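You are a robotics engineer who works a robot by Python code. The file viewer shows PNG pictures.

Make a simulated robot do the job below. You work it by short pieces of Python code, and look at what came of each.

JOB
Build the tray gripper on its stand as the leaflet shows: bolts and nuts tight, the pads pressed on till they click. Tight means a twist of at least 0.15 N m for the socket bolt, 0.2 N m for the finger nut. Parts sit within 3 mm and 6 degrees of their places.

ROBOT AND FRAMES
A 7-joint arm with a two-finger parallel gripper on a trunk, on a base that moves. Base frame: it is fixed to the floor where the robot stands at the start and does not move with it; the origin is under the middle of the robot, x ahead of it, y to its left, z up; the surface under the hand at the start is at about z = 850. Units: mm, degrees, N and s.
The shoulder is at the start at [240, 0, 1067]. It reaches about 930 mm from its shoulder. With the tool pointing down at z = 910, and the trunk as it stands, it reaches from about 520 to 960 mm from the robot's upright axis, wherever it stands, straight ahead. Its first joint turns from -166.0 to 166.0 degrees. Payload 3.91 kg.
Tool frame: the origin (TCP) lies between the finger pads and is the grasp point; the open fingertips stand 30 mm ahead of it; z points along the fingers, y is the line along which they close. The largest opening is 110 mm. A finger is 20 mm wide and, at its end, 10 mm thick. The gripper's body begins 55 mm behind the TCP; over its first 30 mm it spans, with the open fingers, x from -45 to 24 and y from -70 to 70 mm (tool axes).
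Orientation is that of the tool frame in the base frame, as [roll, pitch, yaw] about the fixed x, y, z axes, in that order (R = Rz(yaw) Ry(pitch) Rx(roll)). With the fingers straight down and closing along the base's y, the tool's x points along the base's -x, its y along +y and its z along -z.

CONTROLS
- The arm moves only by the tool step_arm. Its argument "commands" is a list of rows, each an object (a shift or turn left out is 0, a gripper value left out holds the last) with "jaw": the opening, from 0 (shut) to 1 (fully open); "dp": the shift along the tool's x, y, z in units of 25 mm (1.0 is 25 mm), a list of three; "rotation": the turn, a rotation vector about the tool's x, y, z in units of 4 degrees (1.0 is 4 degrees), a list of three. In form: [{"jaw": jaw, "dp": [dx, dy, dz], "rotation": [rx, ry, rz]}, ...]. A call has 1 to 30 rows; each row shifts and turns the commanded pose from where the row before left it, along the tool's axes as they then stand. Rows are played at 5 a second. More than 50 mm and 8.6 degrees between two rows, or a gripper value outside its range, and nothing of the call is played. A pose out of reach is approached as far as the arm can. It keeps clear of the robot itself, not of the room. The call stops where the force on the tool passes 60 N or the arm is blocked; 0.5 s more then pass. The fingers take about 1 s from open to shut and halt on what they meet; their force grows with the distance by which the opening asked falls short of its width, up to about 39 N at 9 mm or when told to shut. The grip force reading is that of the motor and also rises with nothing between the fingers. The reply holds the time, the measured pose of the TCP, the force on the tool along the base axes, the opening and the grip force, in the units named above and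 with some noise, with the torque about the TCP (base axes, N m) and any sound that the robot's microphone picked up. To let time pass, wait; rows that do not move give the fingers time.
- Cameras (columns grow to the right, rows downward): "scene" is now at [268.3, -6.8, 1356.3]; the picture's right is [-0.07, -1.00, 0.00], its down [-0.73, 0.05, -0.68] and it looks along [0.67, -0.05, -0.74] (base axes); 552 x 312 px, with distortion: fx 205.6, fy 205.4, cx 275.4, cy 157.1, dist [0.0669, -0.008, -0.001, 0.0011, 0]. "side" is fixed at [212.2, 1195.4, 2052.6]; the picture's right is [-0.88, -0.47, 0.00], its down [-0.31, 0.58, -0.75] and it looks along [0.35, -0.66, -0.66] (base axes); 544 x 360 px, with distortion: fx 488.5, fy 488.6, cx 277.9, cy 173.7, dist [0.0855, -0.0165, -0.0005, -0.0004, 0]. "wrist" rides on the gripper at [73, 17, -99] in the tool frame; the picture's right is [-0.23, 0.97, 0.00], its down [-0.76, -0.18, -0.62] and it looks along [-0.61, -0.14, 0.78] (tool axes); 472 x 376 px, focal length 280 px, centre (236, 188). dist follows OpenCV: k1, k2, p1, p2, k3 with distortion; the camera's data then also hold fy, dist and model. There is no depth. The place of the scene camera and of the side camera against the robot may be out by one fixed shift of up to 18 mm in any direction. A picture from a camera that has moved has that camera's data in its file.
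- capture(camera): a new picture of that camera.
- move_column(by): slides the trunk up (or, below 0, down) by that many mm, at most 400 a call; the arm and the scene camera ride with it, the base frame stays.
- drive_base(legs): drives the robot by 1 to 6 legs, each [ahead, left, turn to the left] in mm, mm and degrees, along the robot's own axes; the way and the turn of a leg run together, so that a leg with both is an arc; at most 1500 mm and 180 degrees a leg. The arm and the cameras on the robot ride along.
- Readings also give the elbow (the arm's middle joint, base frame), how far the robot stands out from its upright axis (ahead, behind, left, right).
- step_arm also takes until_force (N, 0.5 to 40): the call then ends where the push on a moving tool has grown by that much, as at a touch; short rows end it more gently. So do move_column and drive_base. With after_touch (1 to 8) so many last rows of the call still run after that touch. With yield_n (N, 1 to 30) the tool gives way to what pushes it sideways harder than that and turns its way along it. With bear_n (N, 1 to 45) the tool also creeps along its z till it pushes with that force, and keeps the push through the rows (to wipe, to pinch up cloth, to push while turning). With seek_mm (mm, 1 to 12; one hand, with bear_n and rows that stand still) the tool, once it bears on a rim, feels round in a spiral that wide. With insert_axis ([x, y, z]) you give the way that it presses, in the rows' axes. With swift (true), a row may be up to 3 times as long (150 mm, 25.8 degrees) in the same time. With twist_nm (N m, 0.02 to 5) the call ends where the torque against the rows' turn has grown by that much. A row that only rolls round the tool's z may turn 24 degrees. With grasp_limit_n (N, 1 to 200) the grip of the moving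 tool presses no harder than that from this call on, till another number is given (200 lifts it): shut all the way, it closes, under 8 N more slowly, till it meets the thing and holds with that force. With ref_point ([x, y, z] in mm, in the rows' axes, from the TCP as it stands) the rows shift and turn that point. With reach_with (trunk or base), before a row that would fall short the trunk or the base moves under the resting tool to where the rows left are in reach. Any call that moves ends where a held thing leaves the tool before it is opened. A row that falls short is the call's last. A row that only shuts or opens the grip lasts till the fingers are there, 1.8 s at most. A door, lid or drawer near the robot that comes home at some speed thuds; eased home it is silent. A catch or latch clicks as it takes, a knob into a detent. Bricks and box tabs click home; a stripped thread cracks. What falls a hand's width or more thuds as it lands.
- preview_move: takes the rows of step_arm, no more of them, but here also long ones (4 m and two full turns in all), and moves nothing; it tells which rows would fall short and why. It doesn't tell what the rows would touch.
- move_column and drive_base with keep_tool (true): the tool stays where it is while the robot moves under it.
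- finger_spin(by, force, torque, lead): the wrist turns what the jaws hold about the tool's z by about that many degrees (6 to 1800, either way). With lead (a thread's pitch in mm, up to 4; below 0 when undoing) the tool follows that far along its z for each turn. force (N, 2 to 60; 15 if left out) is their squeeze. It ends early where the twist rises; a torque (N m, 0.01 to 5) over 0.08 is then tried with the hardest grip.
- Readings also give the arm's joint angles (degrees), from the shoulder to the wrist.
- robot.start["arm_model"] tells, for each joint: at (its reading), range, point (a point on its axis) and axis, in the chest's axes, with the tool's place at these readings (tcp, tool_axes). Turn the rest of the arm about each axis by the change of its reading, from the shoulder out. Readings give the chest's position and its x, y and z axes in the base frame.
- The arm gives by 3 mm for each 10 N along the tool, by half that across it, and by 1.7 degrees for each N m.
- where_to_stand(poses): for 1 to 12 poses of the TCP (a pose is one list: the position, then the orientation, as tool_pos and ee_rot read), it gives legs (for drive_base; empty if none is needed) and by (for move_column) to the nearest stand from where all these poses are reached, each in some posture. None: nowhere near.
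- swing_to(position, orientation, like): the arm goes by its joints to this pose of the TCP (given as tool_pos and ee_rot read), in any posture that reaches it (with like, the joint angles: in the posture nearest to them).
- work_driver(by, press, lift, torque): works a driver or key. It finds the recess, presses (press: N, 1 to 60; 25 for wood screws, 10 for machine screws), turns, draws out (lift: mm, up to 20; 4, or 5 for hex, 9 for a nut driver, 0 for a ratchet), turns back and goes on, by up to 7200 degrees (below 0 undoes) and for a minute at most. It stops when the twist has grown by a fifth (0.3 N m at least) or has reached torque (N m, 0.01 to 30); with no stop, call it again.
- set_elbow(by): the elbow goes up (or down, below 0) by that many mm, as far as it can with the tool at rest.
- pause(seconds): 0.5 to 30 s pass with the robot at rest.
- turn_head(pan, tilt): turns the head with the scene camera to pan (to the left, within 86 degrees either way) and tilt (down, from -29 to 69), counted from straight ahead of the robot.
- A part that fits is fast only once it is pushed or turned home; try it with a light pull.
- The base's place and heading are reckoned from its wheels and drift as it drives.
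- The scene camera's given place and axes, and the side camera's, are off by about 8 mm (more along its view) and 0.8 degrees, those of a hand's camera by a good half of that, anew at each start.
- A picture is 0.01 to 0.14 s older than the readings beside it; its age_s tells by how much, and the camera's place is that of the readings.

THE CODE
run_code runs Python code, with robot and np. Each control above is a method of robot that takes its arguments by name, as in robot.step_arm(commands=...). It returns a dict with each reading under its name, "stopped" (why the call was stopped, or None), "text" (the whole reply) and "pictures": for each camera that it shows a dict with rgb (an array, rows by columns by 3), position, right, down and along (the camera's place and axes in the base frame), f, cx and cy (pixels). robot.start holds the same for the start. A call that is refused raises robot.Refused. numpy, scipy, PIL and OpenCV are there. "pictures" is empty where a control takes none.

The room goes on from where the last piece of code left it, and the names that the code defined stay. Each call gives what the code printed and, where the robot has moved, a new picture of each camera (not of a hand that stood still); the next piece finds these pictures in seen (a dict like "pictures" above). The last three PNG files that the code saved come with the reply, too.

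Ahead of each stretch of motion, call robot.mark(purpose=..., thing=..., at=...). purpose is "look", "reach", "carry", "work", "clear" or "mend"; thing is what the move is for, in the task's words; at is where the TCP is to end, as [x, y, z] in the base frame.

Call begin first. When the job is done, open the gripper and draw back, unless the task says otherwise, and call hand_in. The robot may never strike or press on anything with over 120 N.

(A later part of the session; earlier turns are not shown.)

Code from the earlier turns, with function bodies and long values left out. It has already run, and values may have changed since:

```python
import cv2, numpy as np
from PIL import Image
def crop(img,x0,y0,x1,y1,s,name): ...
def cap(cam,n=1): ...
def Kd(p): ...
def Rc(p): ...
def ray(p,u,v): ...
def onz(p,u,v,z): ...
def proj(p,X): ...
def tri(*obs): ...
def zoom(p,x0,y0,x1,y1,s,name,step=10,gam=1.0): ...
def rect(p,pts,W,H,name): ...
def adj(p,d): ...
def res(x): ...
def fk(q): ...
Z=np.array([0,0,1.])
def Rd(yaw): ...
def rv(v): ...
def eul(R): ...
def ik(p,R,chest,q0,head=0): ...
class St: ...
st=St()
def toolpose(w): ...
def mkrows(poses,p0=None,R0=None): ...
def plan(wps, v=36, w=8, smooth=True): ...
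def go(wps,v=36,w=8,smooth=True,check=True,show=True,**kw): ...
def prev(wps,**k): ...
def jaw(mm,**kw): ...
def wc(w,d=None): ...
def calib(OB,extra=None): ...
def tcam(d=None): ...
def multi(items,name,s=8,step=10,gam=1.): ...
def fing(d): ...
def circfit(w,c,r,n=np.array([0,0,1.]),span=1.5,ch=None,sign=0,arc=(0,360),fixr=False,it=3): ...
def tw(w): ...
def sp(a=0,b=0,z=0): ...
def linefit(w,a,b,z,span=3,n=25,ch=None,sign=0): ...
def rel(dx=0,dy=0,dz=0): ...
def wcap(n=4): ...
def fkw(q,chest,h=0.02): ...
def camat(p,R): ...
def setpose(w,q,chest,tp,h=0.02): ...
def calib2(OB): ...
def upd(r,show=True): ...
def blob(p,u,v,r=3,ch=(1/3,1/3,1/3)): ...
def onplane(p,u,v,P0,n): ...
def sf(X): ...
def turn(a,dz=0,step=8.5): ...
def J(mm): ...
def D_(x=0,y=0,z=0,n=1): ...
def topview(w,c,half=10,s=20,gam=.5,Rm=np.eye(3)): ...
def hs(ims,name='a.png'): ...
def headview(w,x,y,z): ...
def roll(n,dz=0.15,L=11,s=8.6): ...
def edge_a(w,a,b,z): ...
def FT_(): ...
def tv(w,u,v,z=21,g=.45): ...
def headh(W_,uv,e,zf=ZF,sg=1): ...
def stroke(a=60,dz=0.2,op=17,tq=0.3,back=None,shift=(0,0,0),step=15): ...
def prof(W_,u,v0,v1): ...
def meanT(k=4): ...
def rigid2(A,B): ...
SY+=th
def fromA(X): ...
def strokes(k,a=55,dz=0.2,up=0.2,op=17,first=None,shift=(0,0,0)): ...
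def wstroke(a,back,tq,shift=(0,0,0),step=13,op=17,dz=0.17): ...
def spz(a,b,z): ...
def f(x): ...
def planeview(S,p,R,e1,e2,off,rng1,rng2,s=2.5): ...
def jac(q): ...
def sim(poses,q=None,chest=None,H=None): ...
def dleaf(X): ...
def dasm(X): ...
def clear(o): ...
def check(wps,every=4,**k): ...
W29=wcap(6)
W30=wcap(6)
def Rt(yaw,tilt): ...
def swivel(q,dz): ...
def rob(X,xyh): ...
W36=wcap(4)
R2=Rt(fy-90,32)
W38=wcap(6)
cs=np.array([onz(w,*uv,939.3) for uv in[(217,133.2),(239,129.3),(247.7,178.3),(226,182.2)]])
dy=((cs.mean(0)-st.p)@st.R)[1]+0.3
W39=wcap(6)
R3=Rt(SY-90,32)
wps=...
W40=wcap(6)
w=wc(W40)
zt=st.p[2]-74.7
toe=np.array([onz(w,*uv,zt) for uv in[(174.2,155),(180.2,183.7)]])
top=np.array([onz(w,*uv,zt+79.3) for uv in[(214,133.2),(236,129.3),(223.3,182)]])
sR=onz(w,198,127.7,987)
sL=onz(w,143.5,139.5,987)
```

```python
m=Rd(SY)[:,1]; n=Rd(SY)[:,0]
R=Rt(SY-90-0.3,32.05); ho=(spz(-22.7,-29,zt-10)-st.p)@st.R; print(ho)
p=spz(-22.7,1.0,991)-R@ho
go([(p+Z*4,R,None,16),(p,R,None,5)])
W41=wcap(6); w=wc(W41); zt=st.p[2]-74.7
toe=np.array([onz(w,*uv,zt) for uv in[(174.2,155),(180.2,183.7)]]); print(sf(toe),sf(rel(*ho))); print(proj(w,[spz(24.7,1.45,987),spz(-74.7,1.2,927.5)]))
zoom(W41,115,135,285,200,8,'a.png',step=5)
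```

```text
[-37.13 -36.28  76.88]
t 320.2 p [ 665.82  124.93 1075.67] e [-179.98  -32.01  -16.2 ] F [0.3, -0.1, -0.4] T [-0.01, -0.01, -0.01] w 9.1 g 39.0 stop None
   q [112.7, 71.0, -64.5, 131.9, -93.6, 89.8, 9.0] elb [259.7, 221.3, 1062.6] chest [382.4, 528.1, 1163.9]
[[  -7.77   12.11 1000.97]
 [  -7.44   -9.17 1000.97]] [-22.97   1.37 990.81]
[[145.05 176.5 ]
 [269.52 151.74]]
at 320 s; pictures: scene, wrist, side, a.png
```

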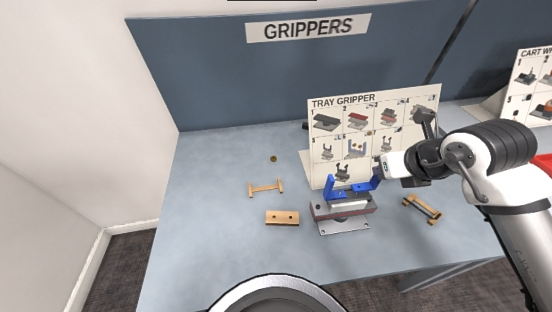

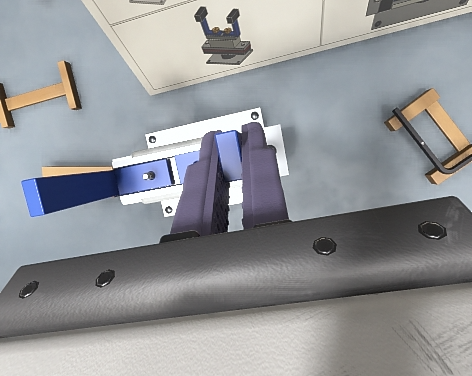

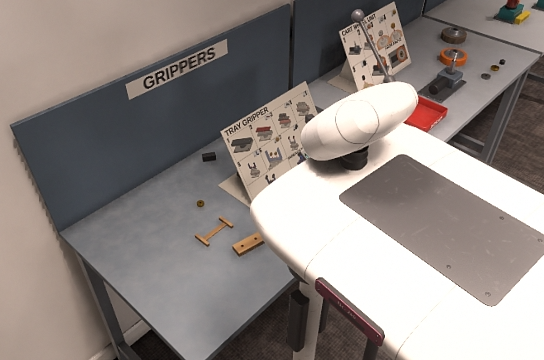

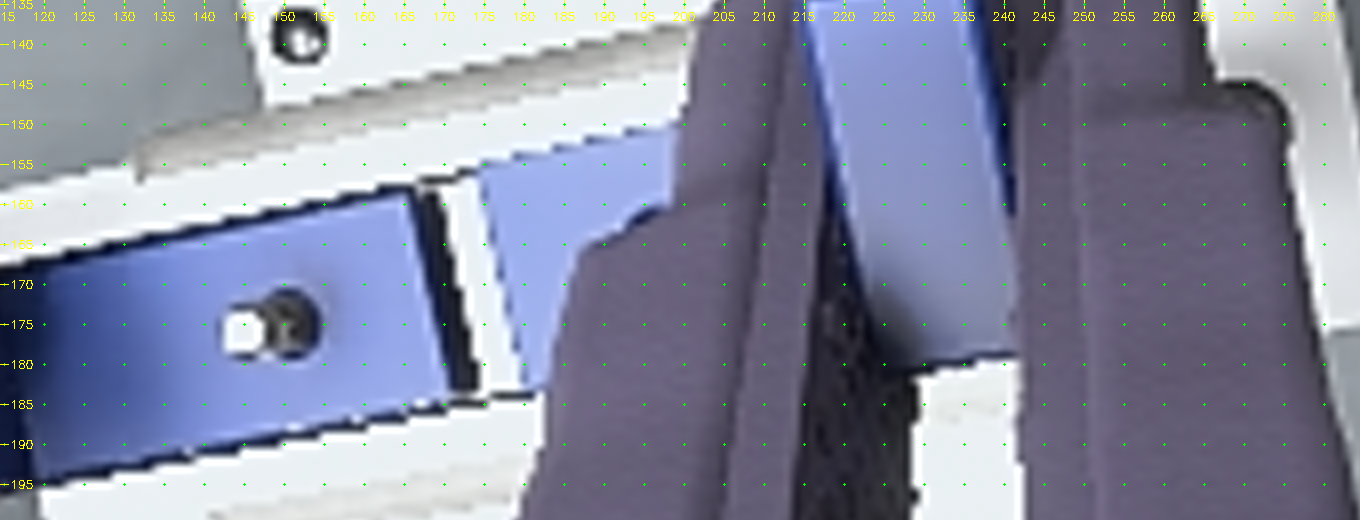

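```python
p=st.p+n*0.1
go([(p-Z*8,None,None,2.5),(p-Z*27,None,None,4)],smooth=False,until_force=7)
W42=wcap(6); print(sf(rel(*ho)),FT_()); S42=cap('scene',8)
zoom(W42,115,135,285,200,8,'a.png',step=5); zoom(S42,300,160,400,240,10,'b.png')
```

```text
t 321.3 p [ 665.77  125.4  1074.71] e [-179.82  -32.28  -16.36] F [0.9, 0.5, 0.5] T [0.03, 0.05, 0.03] w 9.1 g 39.2 stop stopped in row 3: the force on the tool changed by as much as was asked; the commanded pose now lies on the row's line, as far along as the tool got
   q [112.9, 70.7, -64.6, 132.0, -93.6, 89.6, 8.9] elb [261.4, 223.4, 1058.1] chest [382.4, 528.2, 1163.8]
[-22.36   1.63 989.97] [ 0.9 -0.7 -0. ]
at 321 s; pictures: scene, wrist, side, a.png, b.png
```

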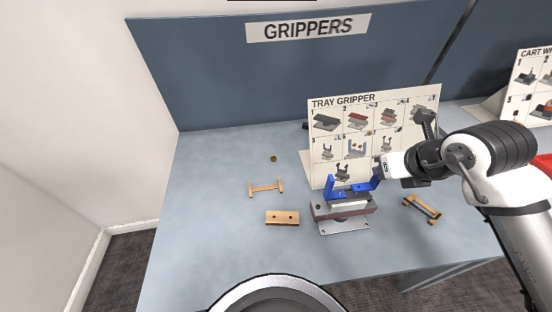

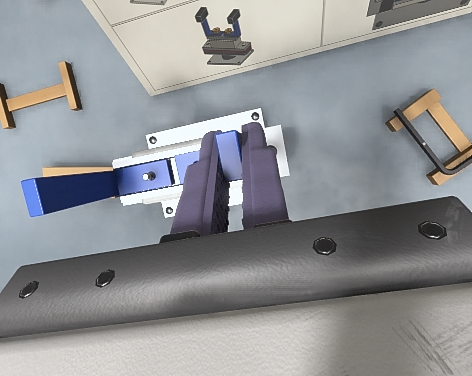

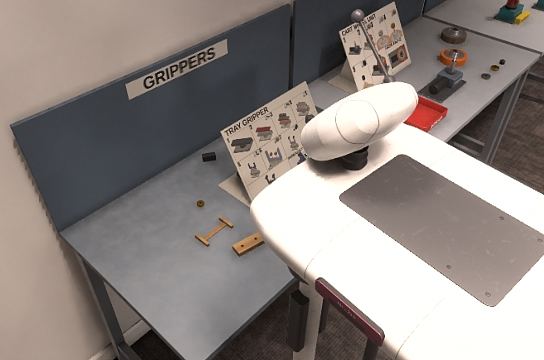

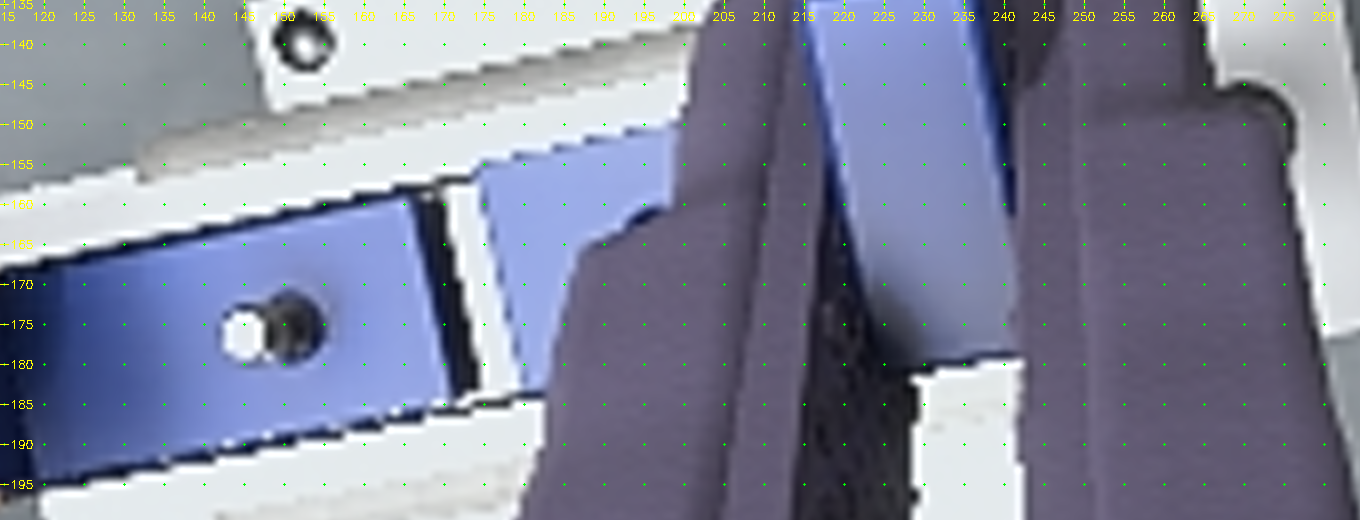

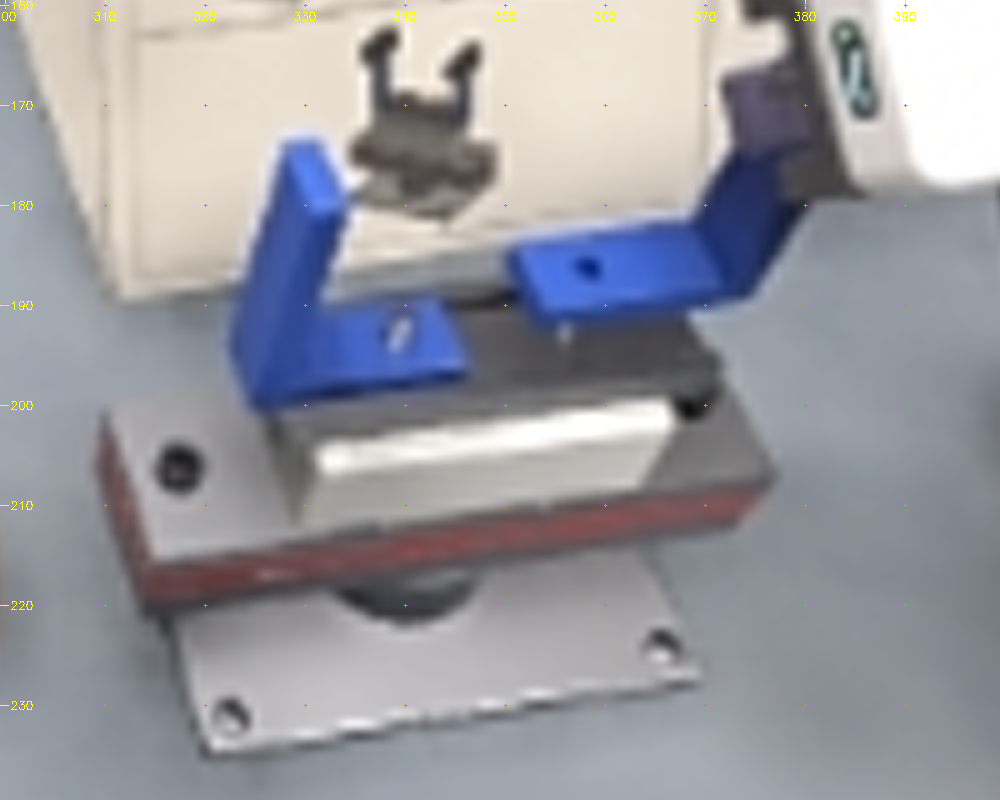

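```python
p=st.p-n*1.3-m*0.3+Z*0.5
go([(p,None,None,1.5),(p-Z*6,None,None,2),(p-Z*25,None,None,4)],smooth=False,until_force=7)
W42=wcap(6); print(sf(rel(*ho)),FT_()); S42=cap('scene',8)
zoom(W42,115,135,285,200,8,'a.png',step=5); zoom(S42,300,160,400,240,10,'b.png')
```

```text
t 323.9 p [ 664.98  124.17 1052.94] e [-179.73  -31.82  -16.35] F [-0.6, 0.1, 1.4] T [-0.03, -0.04, -0.01] w 9.1 g 38.5 stop stopped in row 9: the force on the tool changed by as much as was asked; the commanded pose now lies on the row's line, as far along as the tool got
   q [114.2, 68.8, -67.7, 132.5, -96.2, 88.8, 7.6] elb [254.1, 229.5, 1046.2] chest [382.4, 528.2, 1163.8]
[-23.61   0.49 968.18] [ 0.2  0.1 -1.5]
at 324 s; pictures: scene, wrist, side, a.png, b.png
```

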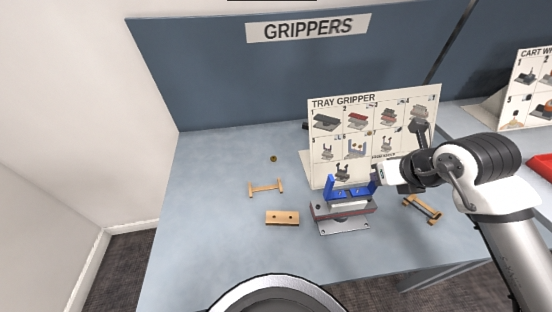

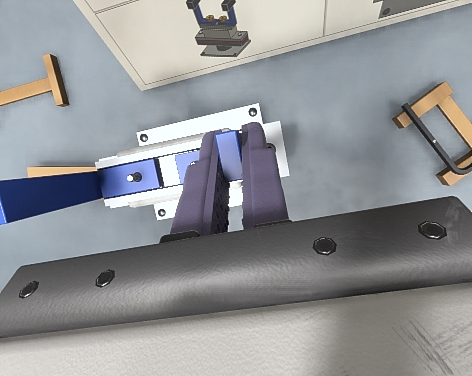

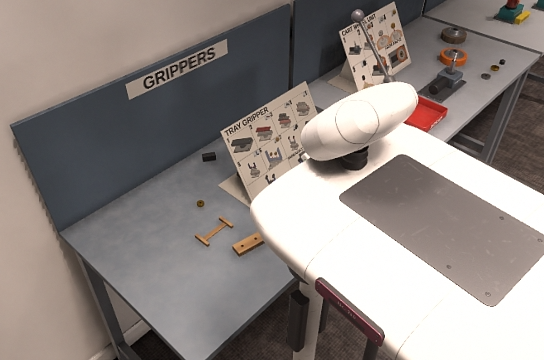

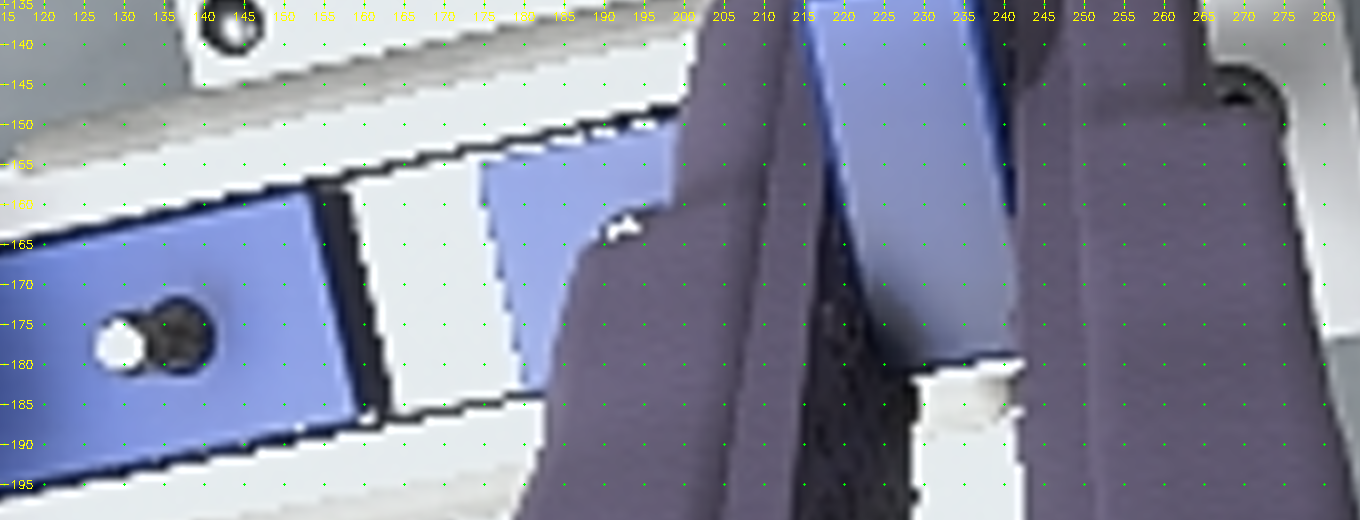

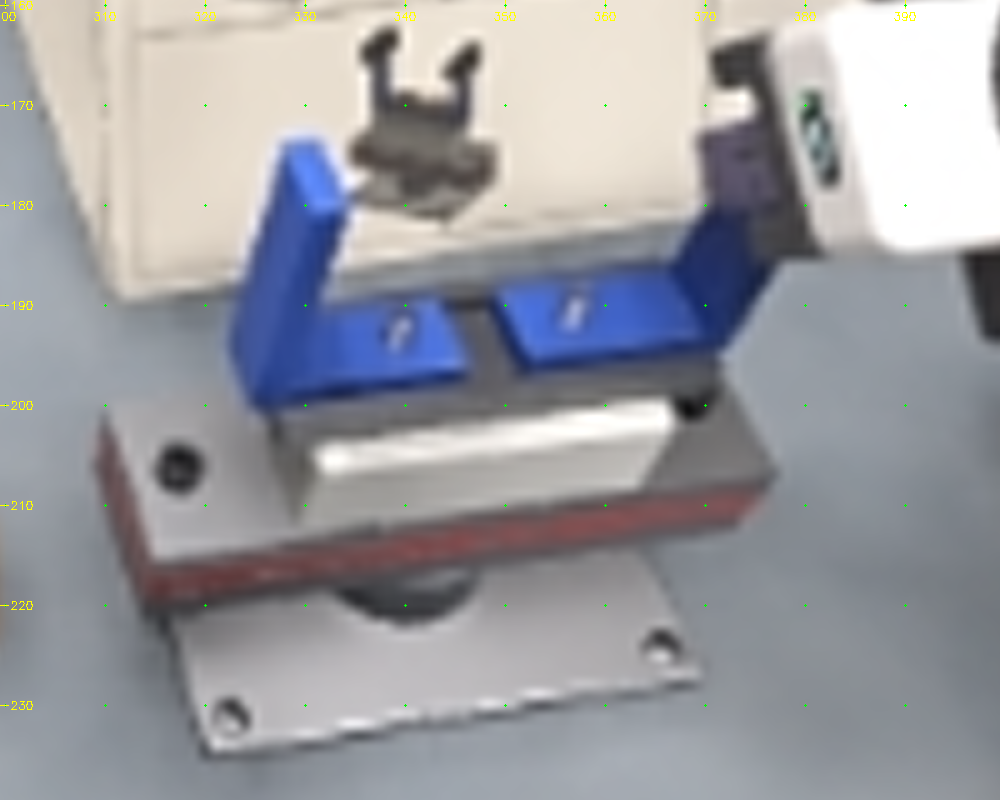

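```python
robot.mark(purpose='clear',thing='finger',at=list(st.p+[0,0,55]))
jaw(26)
W43=wcap(4)
NL=np.array([987.7,266.7,862.])
robot.mark(purpose='reach',thing='finger nut',at=[987.7,266.7,883])
wps=[(st.p+[0,0,35],None,None,18),(spz(-40,0,1125),Rt(-8,26)),(spz(150,90,1120),Rt(50,0),42),(spz(185,140,1085),Rd(70))]
o=check(wps,every=4); prev(wps); go(wps)
wps=[(spz(185,240,1000),Rd(85)),(NL+[0,0,62],Rd(90)),(NL+[0,0,21],Rd(90))]
o=check(wps,every=4)
o=check(wps,every=4,q=swivel(st.r['joint angles'],150))
zoom(W43,115,120,285,210,7,'a.png',step=5)
```

```text
t 324.4 p [ 664.98  124.15 1052.92] e [-179.71  -31.82  -16.42] F [0.4, 0.0, -0.2] T [0.0, 0.01, -0.01] w 26.2 g 0.0 stop None
   q [114.2, 68.8, -67.7, 132.5, -96.2, 88.8, 7.7] elb [254.1, 229.5, 1046.2] chest [382.4, 528.1, 1163.8] mean force: [0.44, 0.1, -0.06]
0 [ -60.   -9. 1058.] [114.  69. -67. 132. -96.  89.   8.] elb [ -73. -429. 1050.] clr [255. 167. 472.  65.   0.] 0.0
4 [ -23.    8. 1124.] [103.  81. -59. 127. -82.  96.   5.] elb [-108. -376. 1125.] clr [262. 179. 428. 130.  34.] 0.0
8 [  70.   52. 1122.] [ 86.  89. -63. 125. -76. 101.  -5.] elb [-119. -267. 1176.] clr [204. 133. 359. 135.  39.] 0.0
12 [ 157.  101. 1112.] [ 66.  95. -69. 118. -75. 106. -20.] elb [ -86. -145. 1209.] clr [165. 116. 318. 129. 104.] 0.0
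15 [ 185.  140. 1085.] [ 59.  93. -73. 114. -80. 105. -34.] elb [ -65. -103. 1194.] clr [141. 106. 281.  94. 138.] 0.0
min arm-leaf,hand-leaf,wall,arm-asm,hand-asm [141. 105. 281.  65.   0.]
every row is in reach
t 328.0 p [ 873.94  320.2  1084.79] e [-179.85    0.41   70.23] F [0.4, -0.3, -0.8] T [-0.02, 0.01, 0.0] w 41.9 g 0.2 stop None
   q [60.4, 100.2, -77.4, 113.9, -75.6, 97.6, -35.7] elb [564.5, 150.0, 1239.7] chest [382.5, 528.1, 1164.5]
0 [ 185.  147. 1078.] [ 60. 100. -78. 113. -77.  97. -38.] elb [ -63. -109. 1232.] clr [135. 104. 275. 130. 136.] 0.0
4 [181. 242. 987.] [ 49.  92. -88.  95. -87.  92. -60.] elb [ -29.  -52. 1181.] clr [ 72.  68. 178.  64. 175.] 0.0
8 [165. 263. 883.] [ 47.  85. -96.  89. -95.  84. -69.] elb [ -20.  -45. 1129.] clr [ 17.  66. 156.   7. 190.] 0.0
min arm-leaf,hand-leaf,wall,arm-asm,hand-asm [ 17.  64. 156.   7. 135.]
0 [ 185.  147. 1078.] [ 61. 123. -94. 113. -60.  75. -46.] elb [ -22. -138. 1359.] clr [135. 104. 275. 176. 136.] 0.0
4 [181. 242. 987.] [  47.  110. -105.   95.  -70.   74.  -64.] elb [  -6.  -55. 1281.] clr [ 76.  68. 178. 153. 175.] 0.0
8 [165. 263. 883.] [  43.  101. -113.   89.  -78.   68.  -70.] elb [  -3.  -30. 1218.] clr [ 26.  66. 156.  82. 190.] 0.0
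min arm-leaf,hand-leaf,wall,arm-asm,hand-asm [ 26.  64. 156.  82. 135.]
at 328 s; pictures: scene, wrist, side, a.png
```

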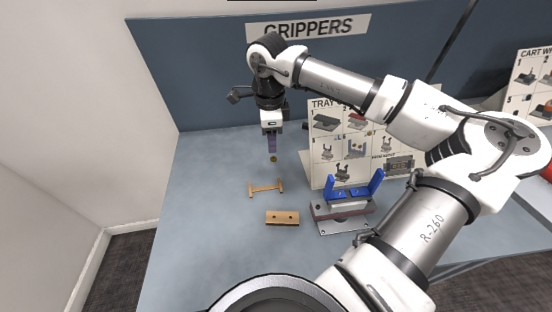

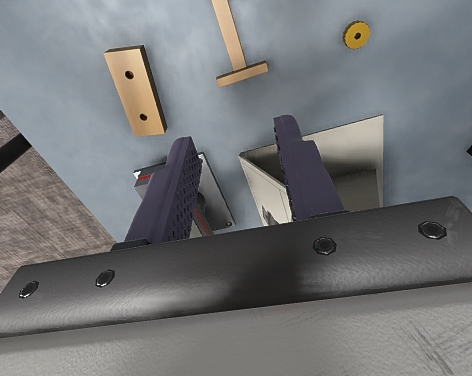

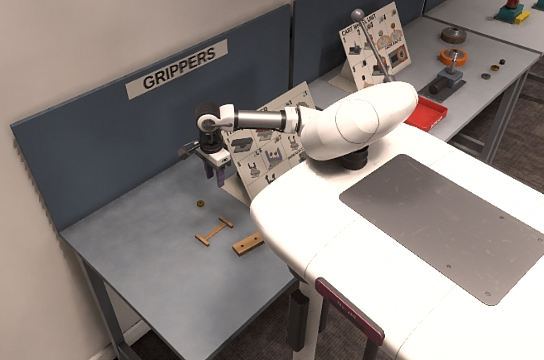

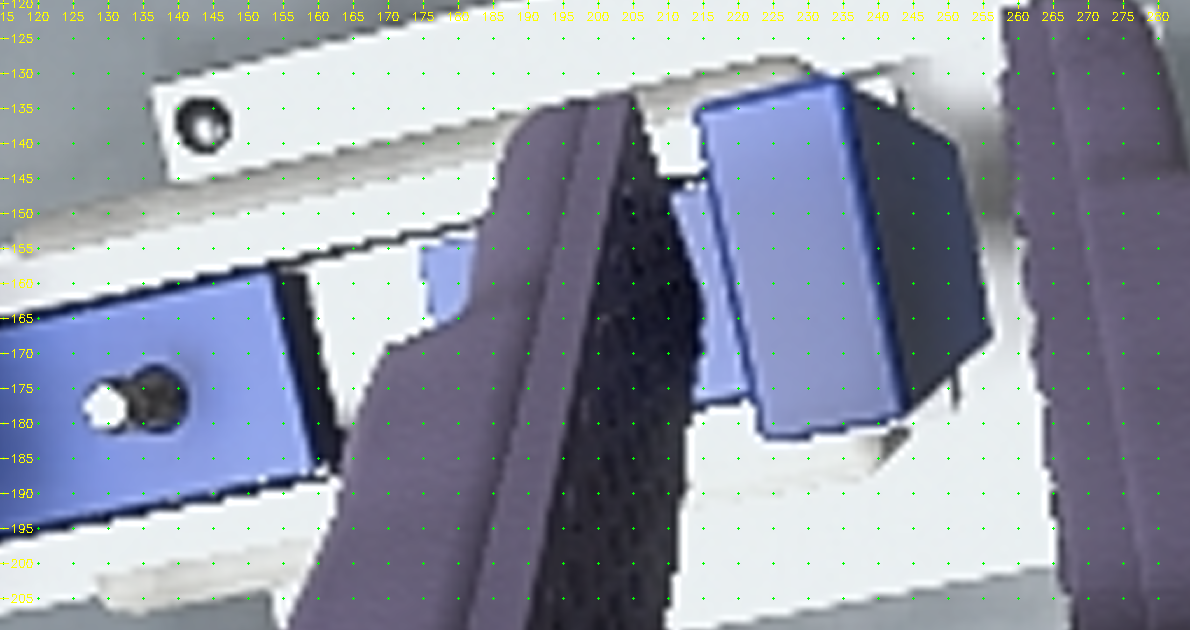

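```python
W44=wcap(4); print(onz(wc(W44),*blob(W44,358,36,5),862))
upd(robot.set_elbow(by=120))
wps=[(spz(180,245,1000),Rd(85)),(NL+[0,0,55],Rd(90),None,25)]
prev(wps); go(wps)
W45=wcap(6)
o=check([(NL+[0,0,21],Rd(90))])
zoom(W45,190,90,290,190,9,'a.png')
```

```text
[985.85 265.87 862.  ]
t 329.4 p [ 873.    320.18 1086.25] e [-179.88    0.4    70.11] F [-0.1, 0.1, -1.0] T [-0.02, 0.02, 0.02] w 41.9 g 0.0 stop None
   q [62.9, 121.5, -90.4, 114.0, -61.1, 77.8, -43.5] elb [542.6, 190.4, 1350.7] chest [381.8, 527.9, 1165.5]
every row is in reach
t 331.6 p [988.3  267.54 917.92] e [179.81  -0.07  89.98] F [-0.1, 0.6, -0.1] T [0.01, 0.0, -0.03] w 41.9 g 0.0 stop None
   q [46.4, 95.1, -101.3, 89.5, -84.8, 78.6, -69.0] elb [642.6, 177.6, 1187.8] chest [381.9, 528.0, 1165.4]
0 [166. 263. 909.] [  46.   94. -102.   89.  -85.   78.  -69.] elb [ -18.  -41. 1185.] clr [ 27.  63. 156.  60. 190.] 0.0
2 [165. 263. 883.] [  46.   92. -104.   88.  -87.   76.  -69.] elb [ -16.  -39. 1172.] clr [ 21.  66. 156.  43. 190.] 0.0
min arm-leaf,hand-leaf,wall,arm-asm,hand-asm [ 21.  63. 156.  43. 190.]
at 332 s; pictures: scene, wrist, side, a.png
```

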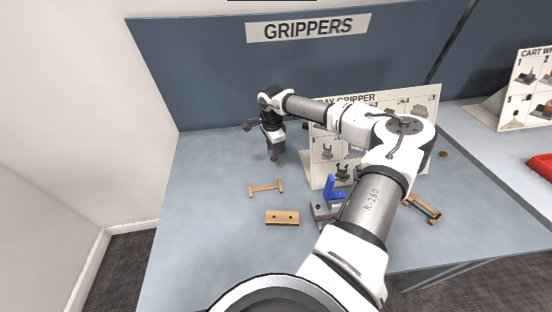

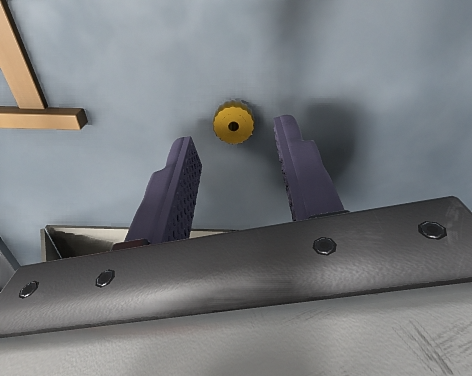

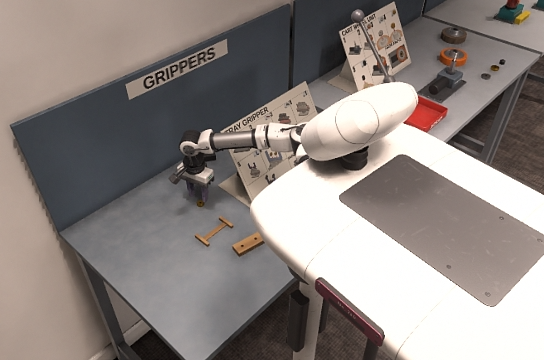

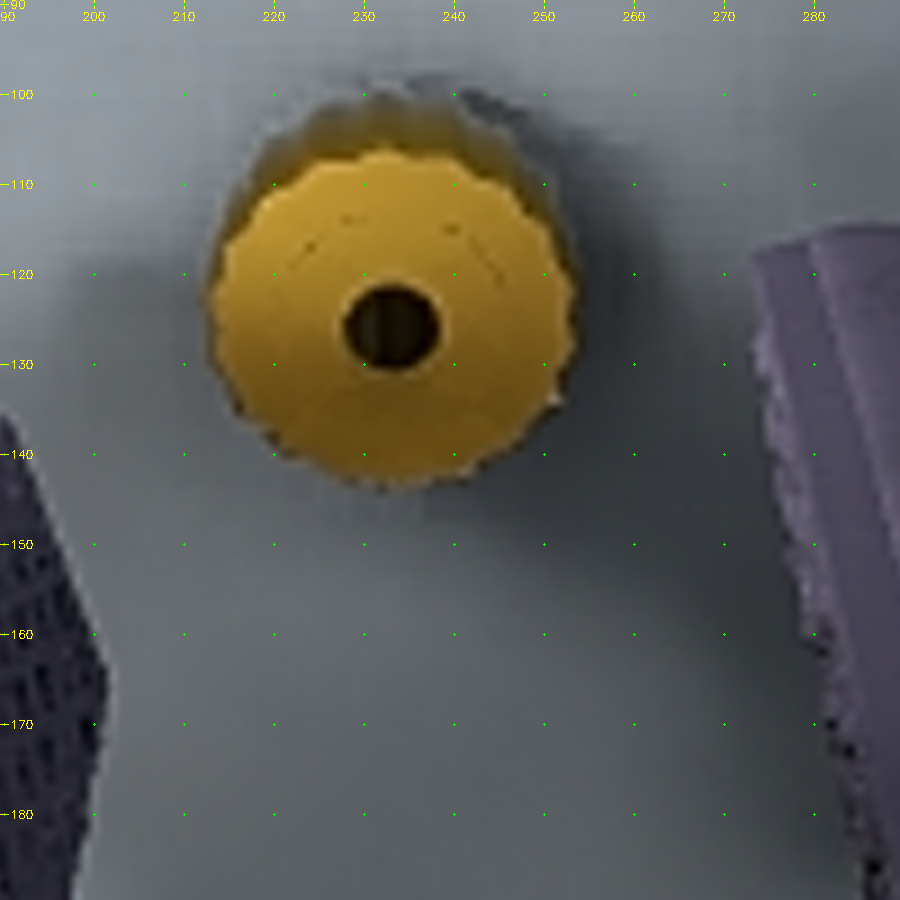

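```python
w=wc(W45); c=circfit(w,onz(w,233.1,125.9,862),3,sign=1,span=1); print(c,(c[0]-st.p)@st.R)
R=Rd(90); p=c[0]+R[:,1]*0.3; p[2]=882.8
go([(p,R,38,14)])
jaw(0)
W46=wcap(6)
robot.mark(purpose='carry',thing='finger nut',at=list(spz(25,1,1023)))
R=Rd(SY+50)
wps=[(st.p+[0,0,50],None,None,25),(spz(180,190,1060),Rd(100)),(spz(120,40,1125),Rd(115)),(spz(25,1,1125),R),(spz(25,1,1052),R,None,22)]
o=check(wps); prev(wps)
zoom(W46,190,110,290,200,9,'a.png')
```

```text
(array([986.43, 265.47, 862.  ]), 6.32, array([233.14, 125.99]), 0.08) [-2.13 -2.06 55.91]
t 333.1 p [986.83 265.01 881.51] e [179.84  -0.14  90.04] F [0.1, -0.2, 0.8] T [0.04, 0.02, 0.03] w 38.1 g 0.1 stop None
   q [46.1, 92.3, -103.9, 88.6, -87.2, 76.0, -69.3] elb [648.9, 173.6, 1169.8] chest [381.7, 528.0, 1165.4]
t 333.8 p [987.17 264.89 881.47] e [179.8   -0.12  90.05] F [-0.4, -0.1, 0.4] T [-0.01, 0.01, 0.0] w 25.0 g 39.3 stop None
   q [46.1, 92.3, -103.9, 88.6, -87.3, 75.9, -69.3] elb [648.9, 173.6, 1169.8] chest [381.8, 528.0, 1165.4] mean force: [0.23, -0.12, -0.02]
0 [163. 263. 889.] [  46.   93. -103.   89.  -87.   76.  -69.] elb [ -18.  -40. 1175.] clr [ 21.  63. 156.  47. 189.] 0.0
4 [172. 226. 996.] [ 52. 102. -95.  98. -79.  83. -70.] elb [ -35.  -69. 1235.] clr [ 69.  59. 193. 117. 159.] 0.0
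8 [ 156.  130. 1086.] [ 66. 108. -82. 115. -70.  90. -78.] elb [ -71. -152. 1282.] clr [131. 101. 291. 157. 105.] 0.0
12 [  84.   25. 1125.] [ 88. 105. -69. 126. -66.  97. -98.] elb [-104. -279. 1272.] clr [213. 163. 400. 141.  37.] 0.0
16 [  25.    1. 1076.] [  96.   98.  -74.  127.  -74.   97. -112.] elb [-113. -328. 1225.] clr [210. 159. 427.  91.   0.] 0.0
18 [  25.    1. 1052.] [  96.   96.  -77.  129.  -77.   96. -112.] elb [-115. -330. 1213.] clr [199. 147. 427.  67.   0.] 0.0
min arm-leaf,hand-leaf,wall,arm-asm,hand-asm [ 21.  56. 156.  47.   0.]
every row is in reach
at 334 s; pictures: scene, wrist, side, a.png
```

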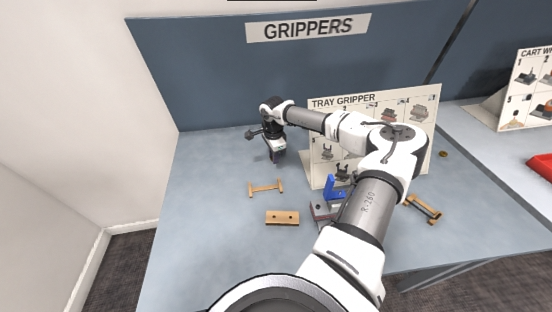

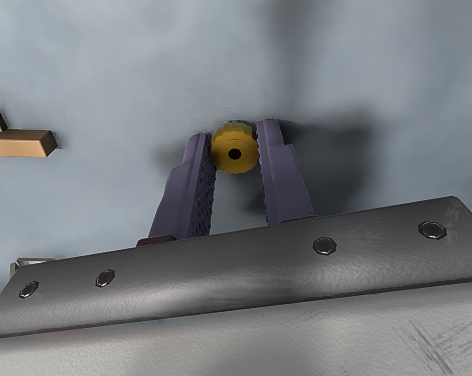

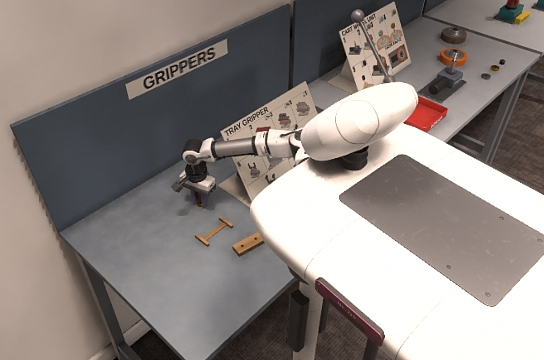

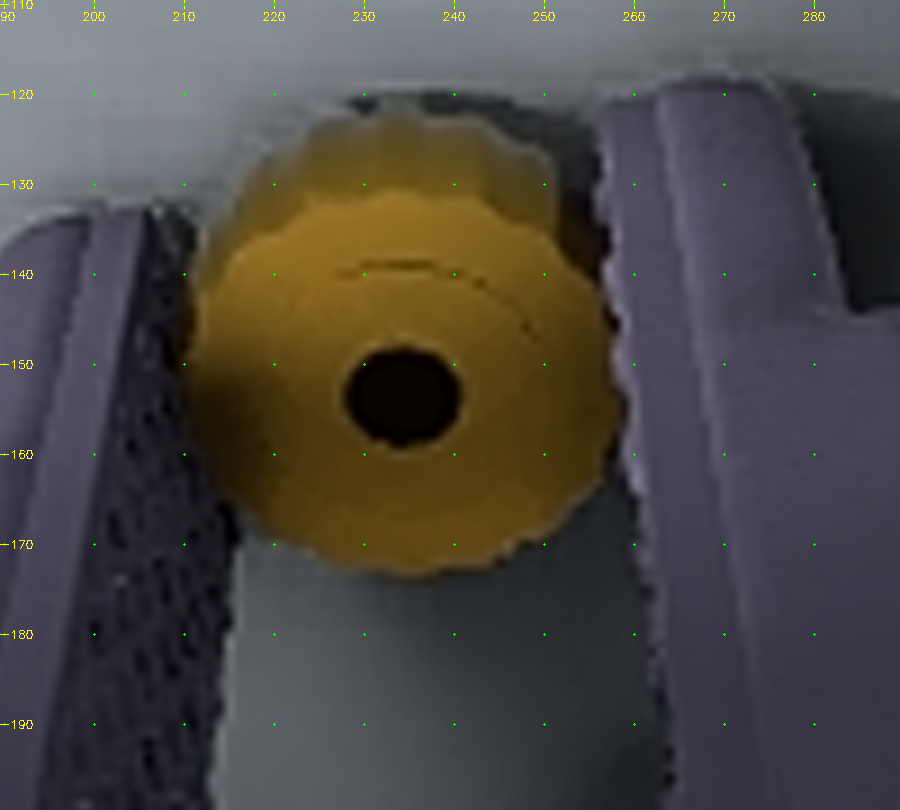

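```python
R=Rd(SY+46)
wps=[(st.p+[0,0,50],None,None,25),(spz(180,190,1060),Rd(100)),(spz(120,40,1128),Rd(115)),(spz(19,1,1128),R),(spz(19,1,1100),R,None,14),(spz(23,1,1060),R,None,18)]
go(wps)
W47=wcap(6)
zoom(W47,190,85,290,190,9,'a.png'); print(proj(wc(W47),spz(24.5,1.2,989.5)))
```

```text
t 338.4 p [ 698.53  201.52 1061.67] e [-179.71    0.15  120.24] F [0.6, -0.9, 0.1] T [-0.02, -0.03, 0.0] w 25.0 g 39.1 stop None
   q [96.9, 100.5, -77.8, 127.9, -74.5, 93.1, -108.8] elb [340.5, 166.7, 1239.0] chest [381.7, 528.0, 1165.9]
[[235.62 108.37]]
at 338 s; pictures: scene, wrist, side, a.png
```

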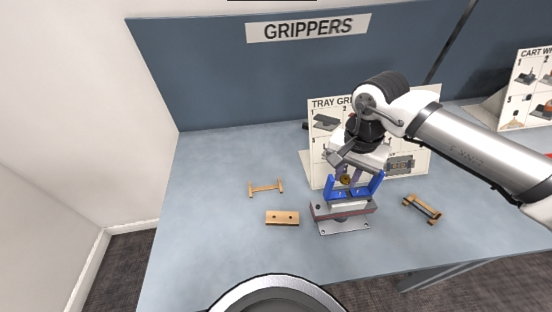

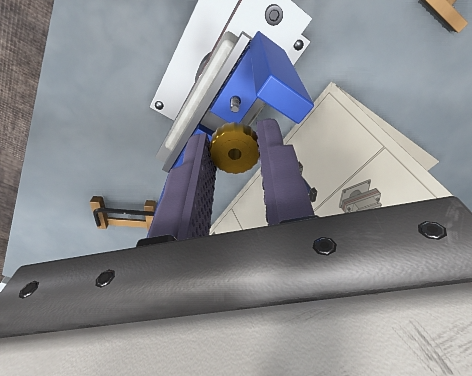

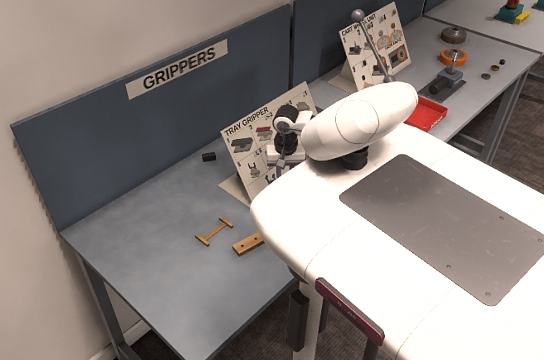

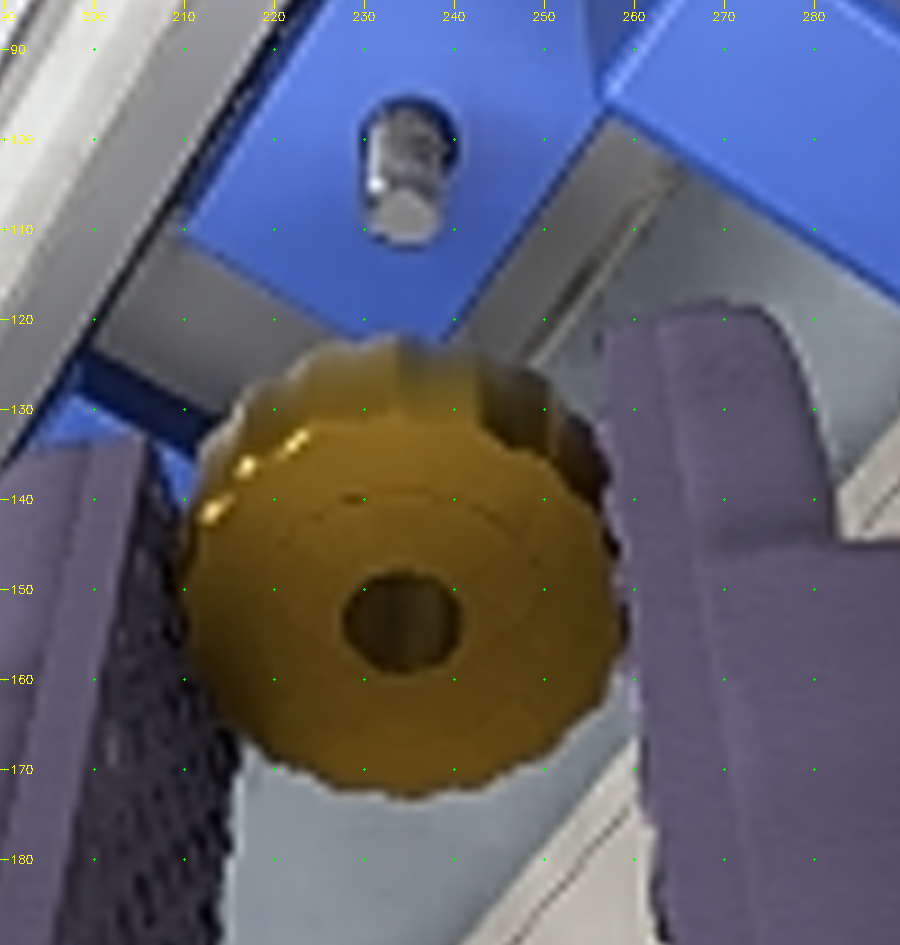

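```python
t=tw(W47)
for z in (19,20,21,22): print(z,circfit(t,onz(t,234.3,153.6,z),3.1,sign=1,span=1)[:2])
print(tri((wc(W45),233.14,126),(wc(W46),234.3,153.6)),tri((wc(W45),233.14,126),(wc(W30),324.3,44.7),(wc(W29),303.4,106.3)))
w=wc(W47); sT=onz(w,234.6,108.6,989); print(sf(sT),(sT-st.p)@st.R, sf(onz(w,235.1,100,977)))
print(tri((w,234.6,108.6),(wc(W40),143.5,139.5),(wc(W36),229,37.7)))
```

```text
19 (array([ 0.4, -0.3, 19. ]), 6.56)
20 (array([-0.19, -0.45, 20.  ]), 6.62)
21 (array([-0.78, -0.61, 21.  ]), 6.67)
22 (array([-1.36, -0.76, 22.  ]), 6.73)
(array([986.94, 266.29, 863.92]), [0.3, 0.3]) (array([987.59, 266.44, 863.22]), [1.0, 0.7, 0.5])
[ 23.84   0.85 989.  ] [ 1.62 -0.39 72.67] [ 24.81   0.43 977.  ]
(array([697.58, 202.33, 988.84]), [0.4, 0.1, 0.5])
at 338 s; pictures: none, as the robot has not moved
```

```python
R=Rd(SY+46); p=sT-R@np.array([0.3,-0.35,32])
go([(p+Z*15,R,None,12),(p+Z*3,R,None,6)])
W48=wcap(6); w=wc(W48)
print(sf(rel(0.3,-.35,32)), proj(w,[onz(wc(W47),273.3,14.3,927.5),onz(wc(W47),159,105.3,856)]))
multi([(W47,140,0,320,130),(W48,140,0,320,130)],'a.png',s=4.2)
```

```text
t 339.8 p [ 697.57  201.87 1023.61] e [179.96  -0.21 120.21] F [-0.5, 0.4, -0.4] T [0.01, 0.01, 0.04] w 25.0 g 39.4 stop None
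   q [97.1, 97.8, -82.8, 129.4, -79.2, 90.5, -108.4] elb [338.9, 162.9, 1220.0] chest [381.8, 528.0, 1165.9]
[ 23.52   0.86 991.61] [[279.56  25.12]
 [150.96 121.83]]
at 340 s; pictures: scene, wrist, side, a.png
```

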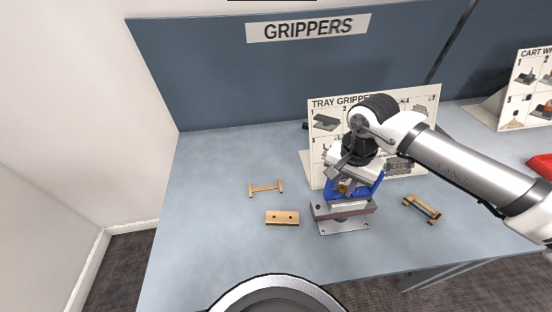

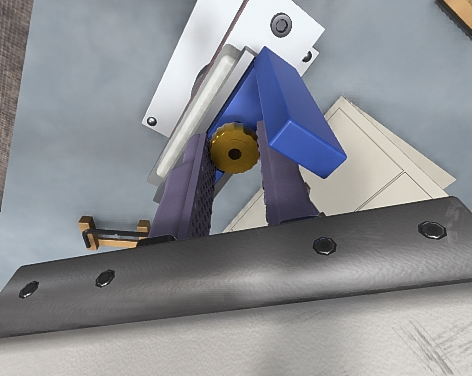

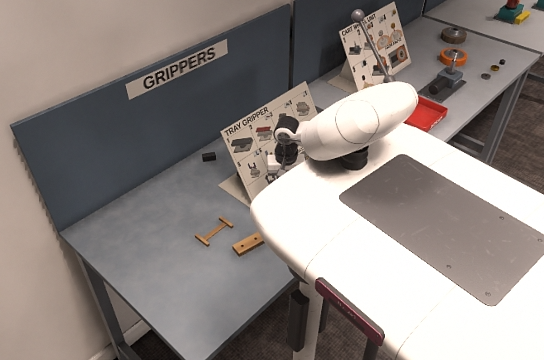

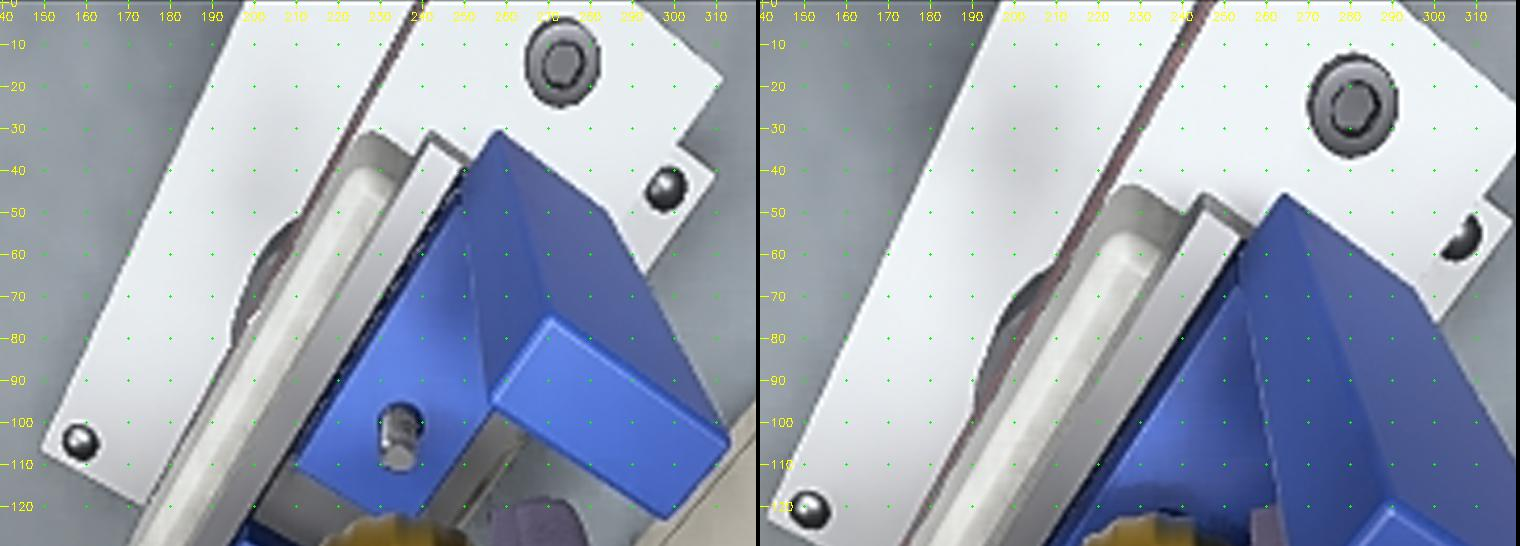

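```python
upd(robot.step_arm(commands=D_(0.5,0.7,1)+D_(0,0,7,n=4),until_force=5)); print(sf(rel(0.3,-.35,32)),FT_())
W49=wcap(6); S49=cap('scene',6)
multi([(W49,195,100,285,190)],'a.png',s=9); multi([(S49,320,170,370,210)],'b.png',s=16)
```

```text
t 341.0 p [ 696.7   202.95 1021.45] e [179.96  -0.2  120.22] F [0.8, -0.5, -0.1] T [-0.02, 0.03, -0.01] w 25.0 g 39.2 stop stopped in row 4: the force on the tool changed by as much as was asked; the commanded pose now lies on the row's line, as far along as the tool got
   q [97.2, 97.7, -83.1, 129.7, -79.5, 90.3, -108.2] elb [339.1, 162.3, 1218.3] chest [381.7, 528.1, 1165.8]
[ 24.31  -0.27 989.45] [-0.8  0.4  0.1]
at 341 s; pictures: scene, wrist, side, a.png, b.png
```

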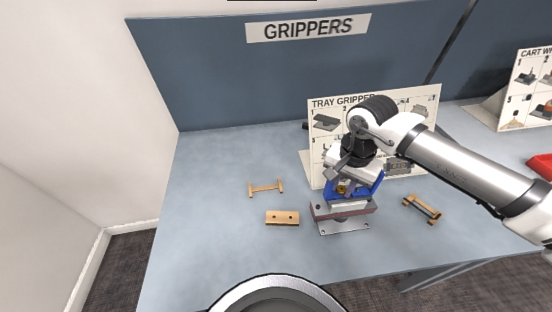

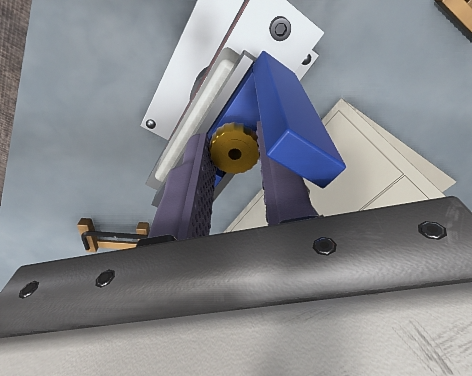

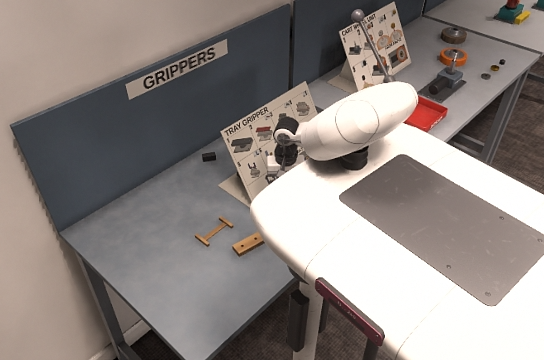

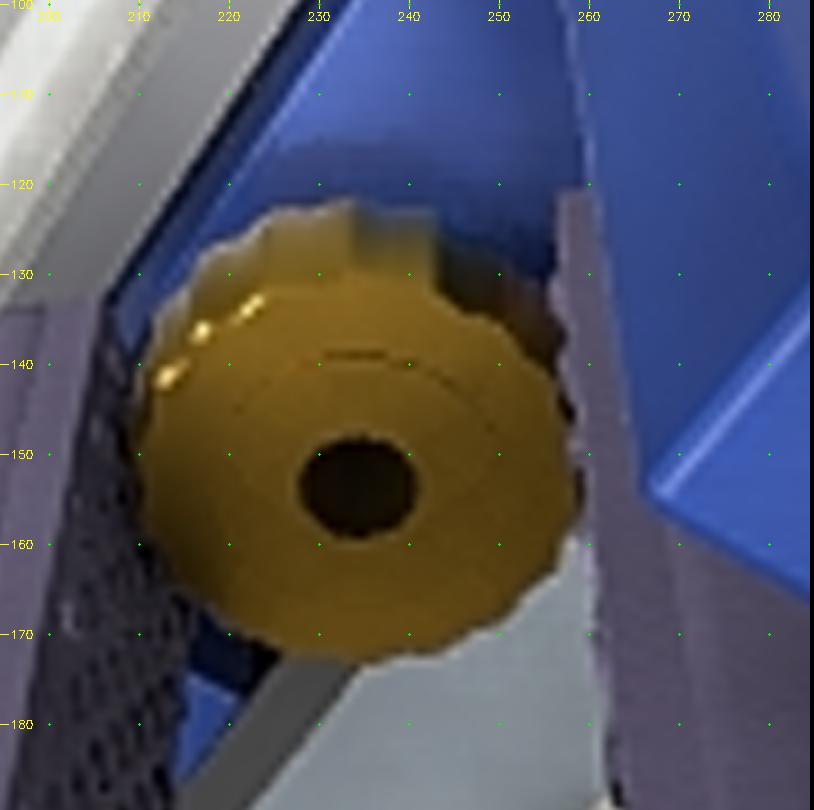

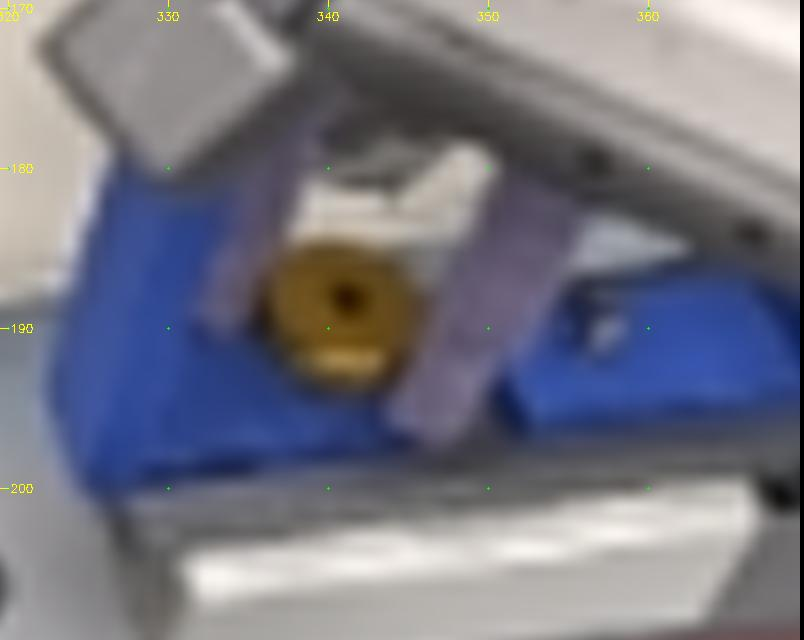

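```python
import inspect
W50=wcap(4); S50=cap('scene',4)
zoom(W50,150,40,330,220,5,'a.png',step=20)
c=proj(S50,spz(24,0,990)); print(c)
Image.fromarray(S50['rgb']).resize((1104,624),Image.BICUBIC).save('b.png')
Image.fromarray(W50['rgb']).resize((944,752),Image.BICUBIC).save('c.png')
```

```text
[[338.4  194.48]]
at 341 s; pictures: a.png, b.png, c.png
```

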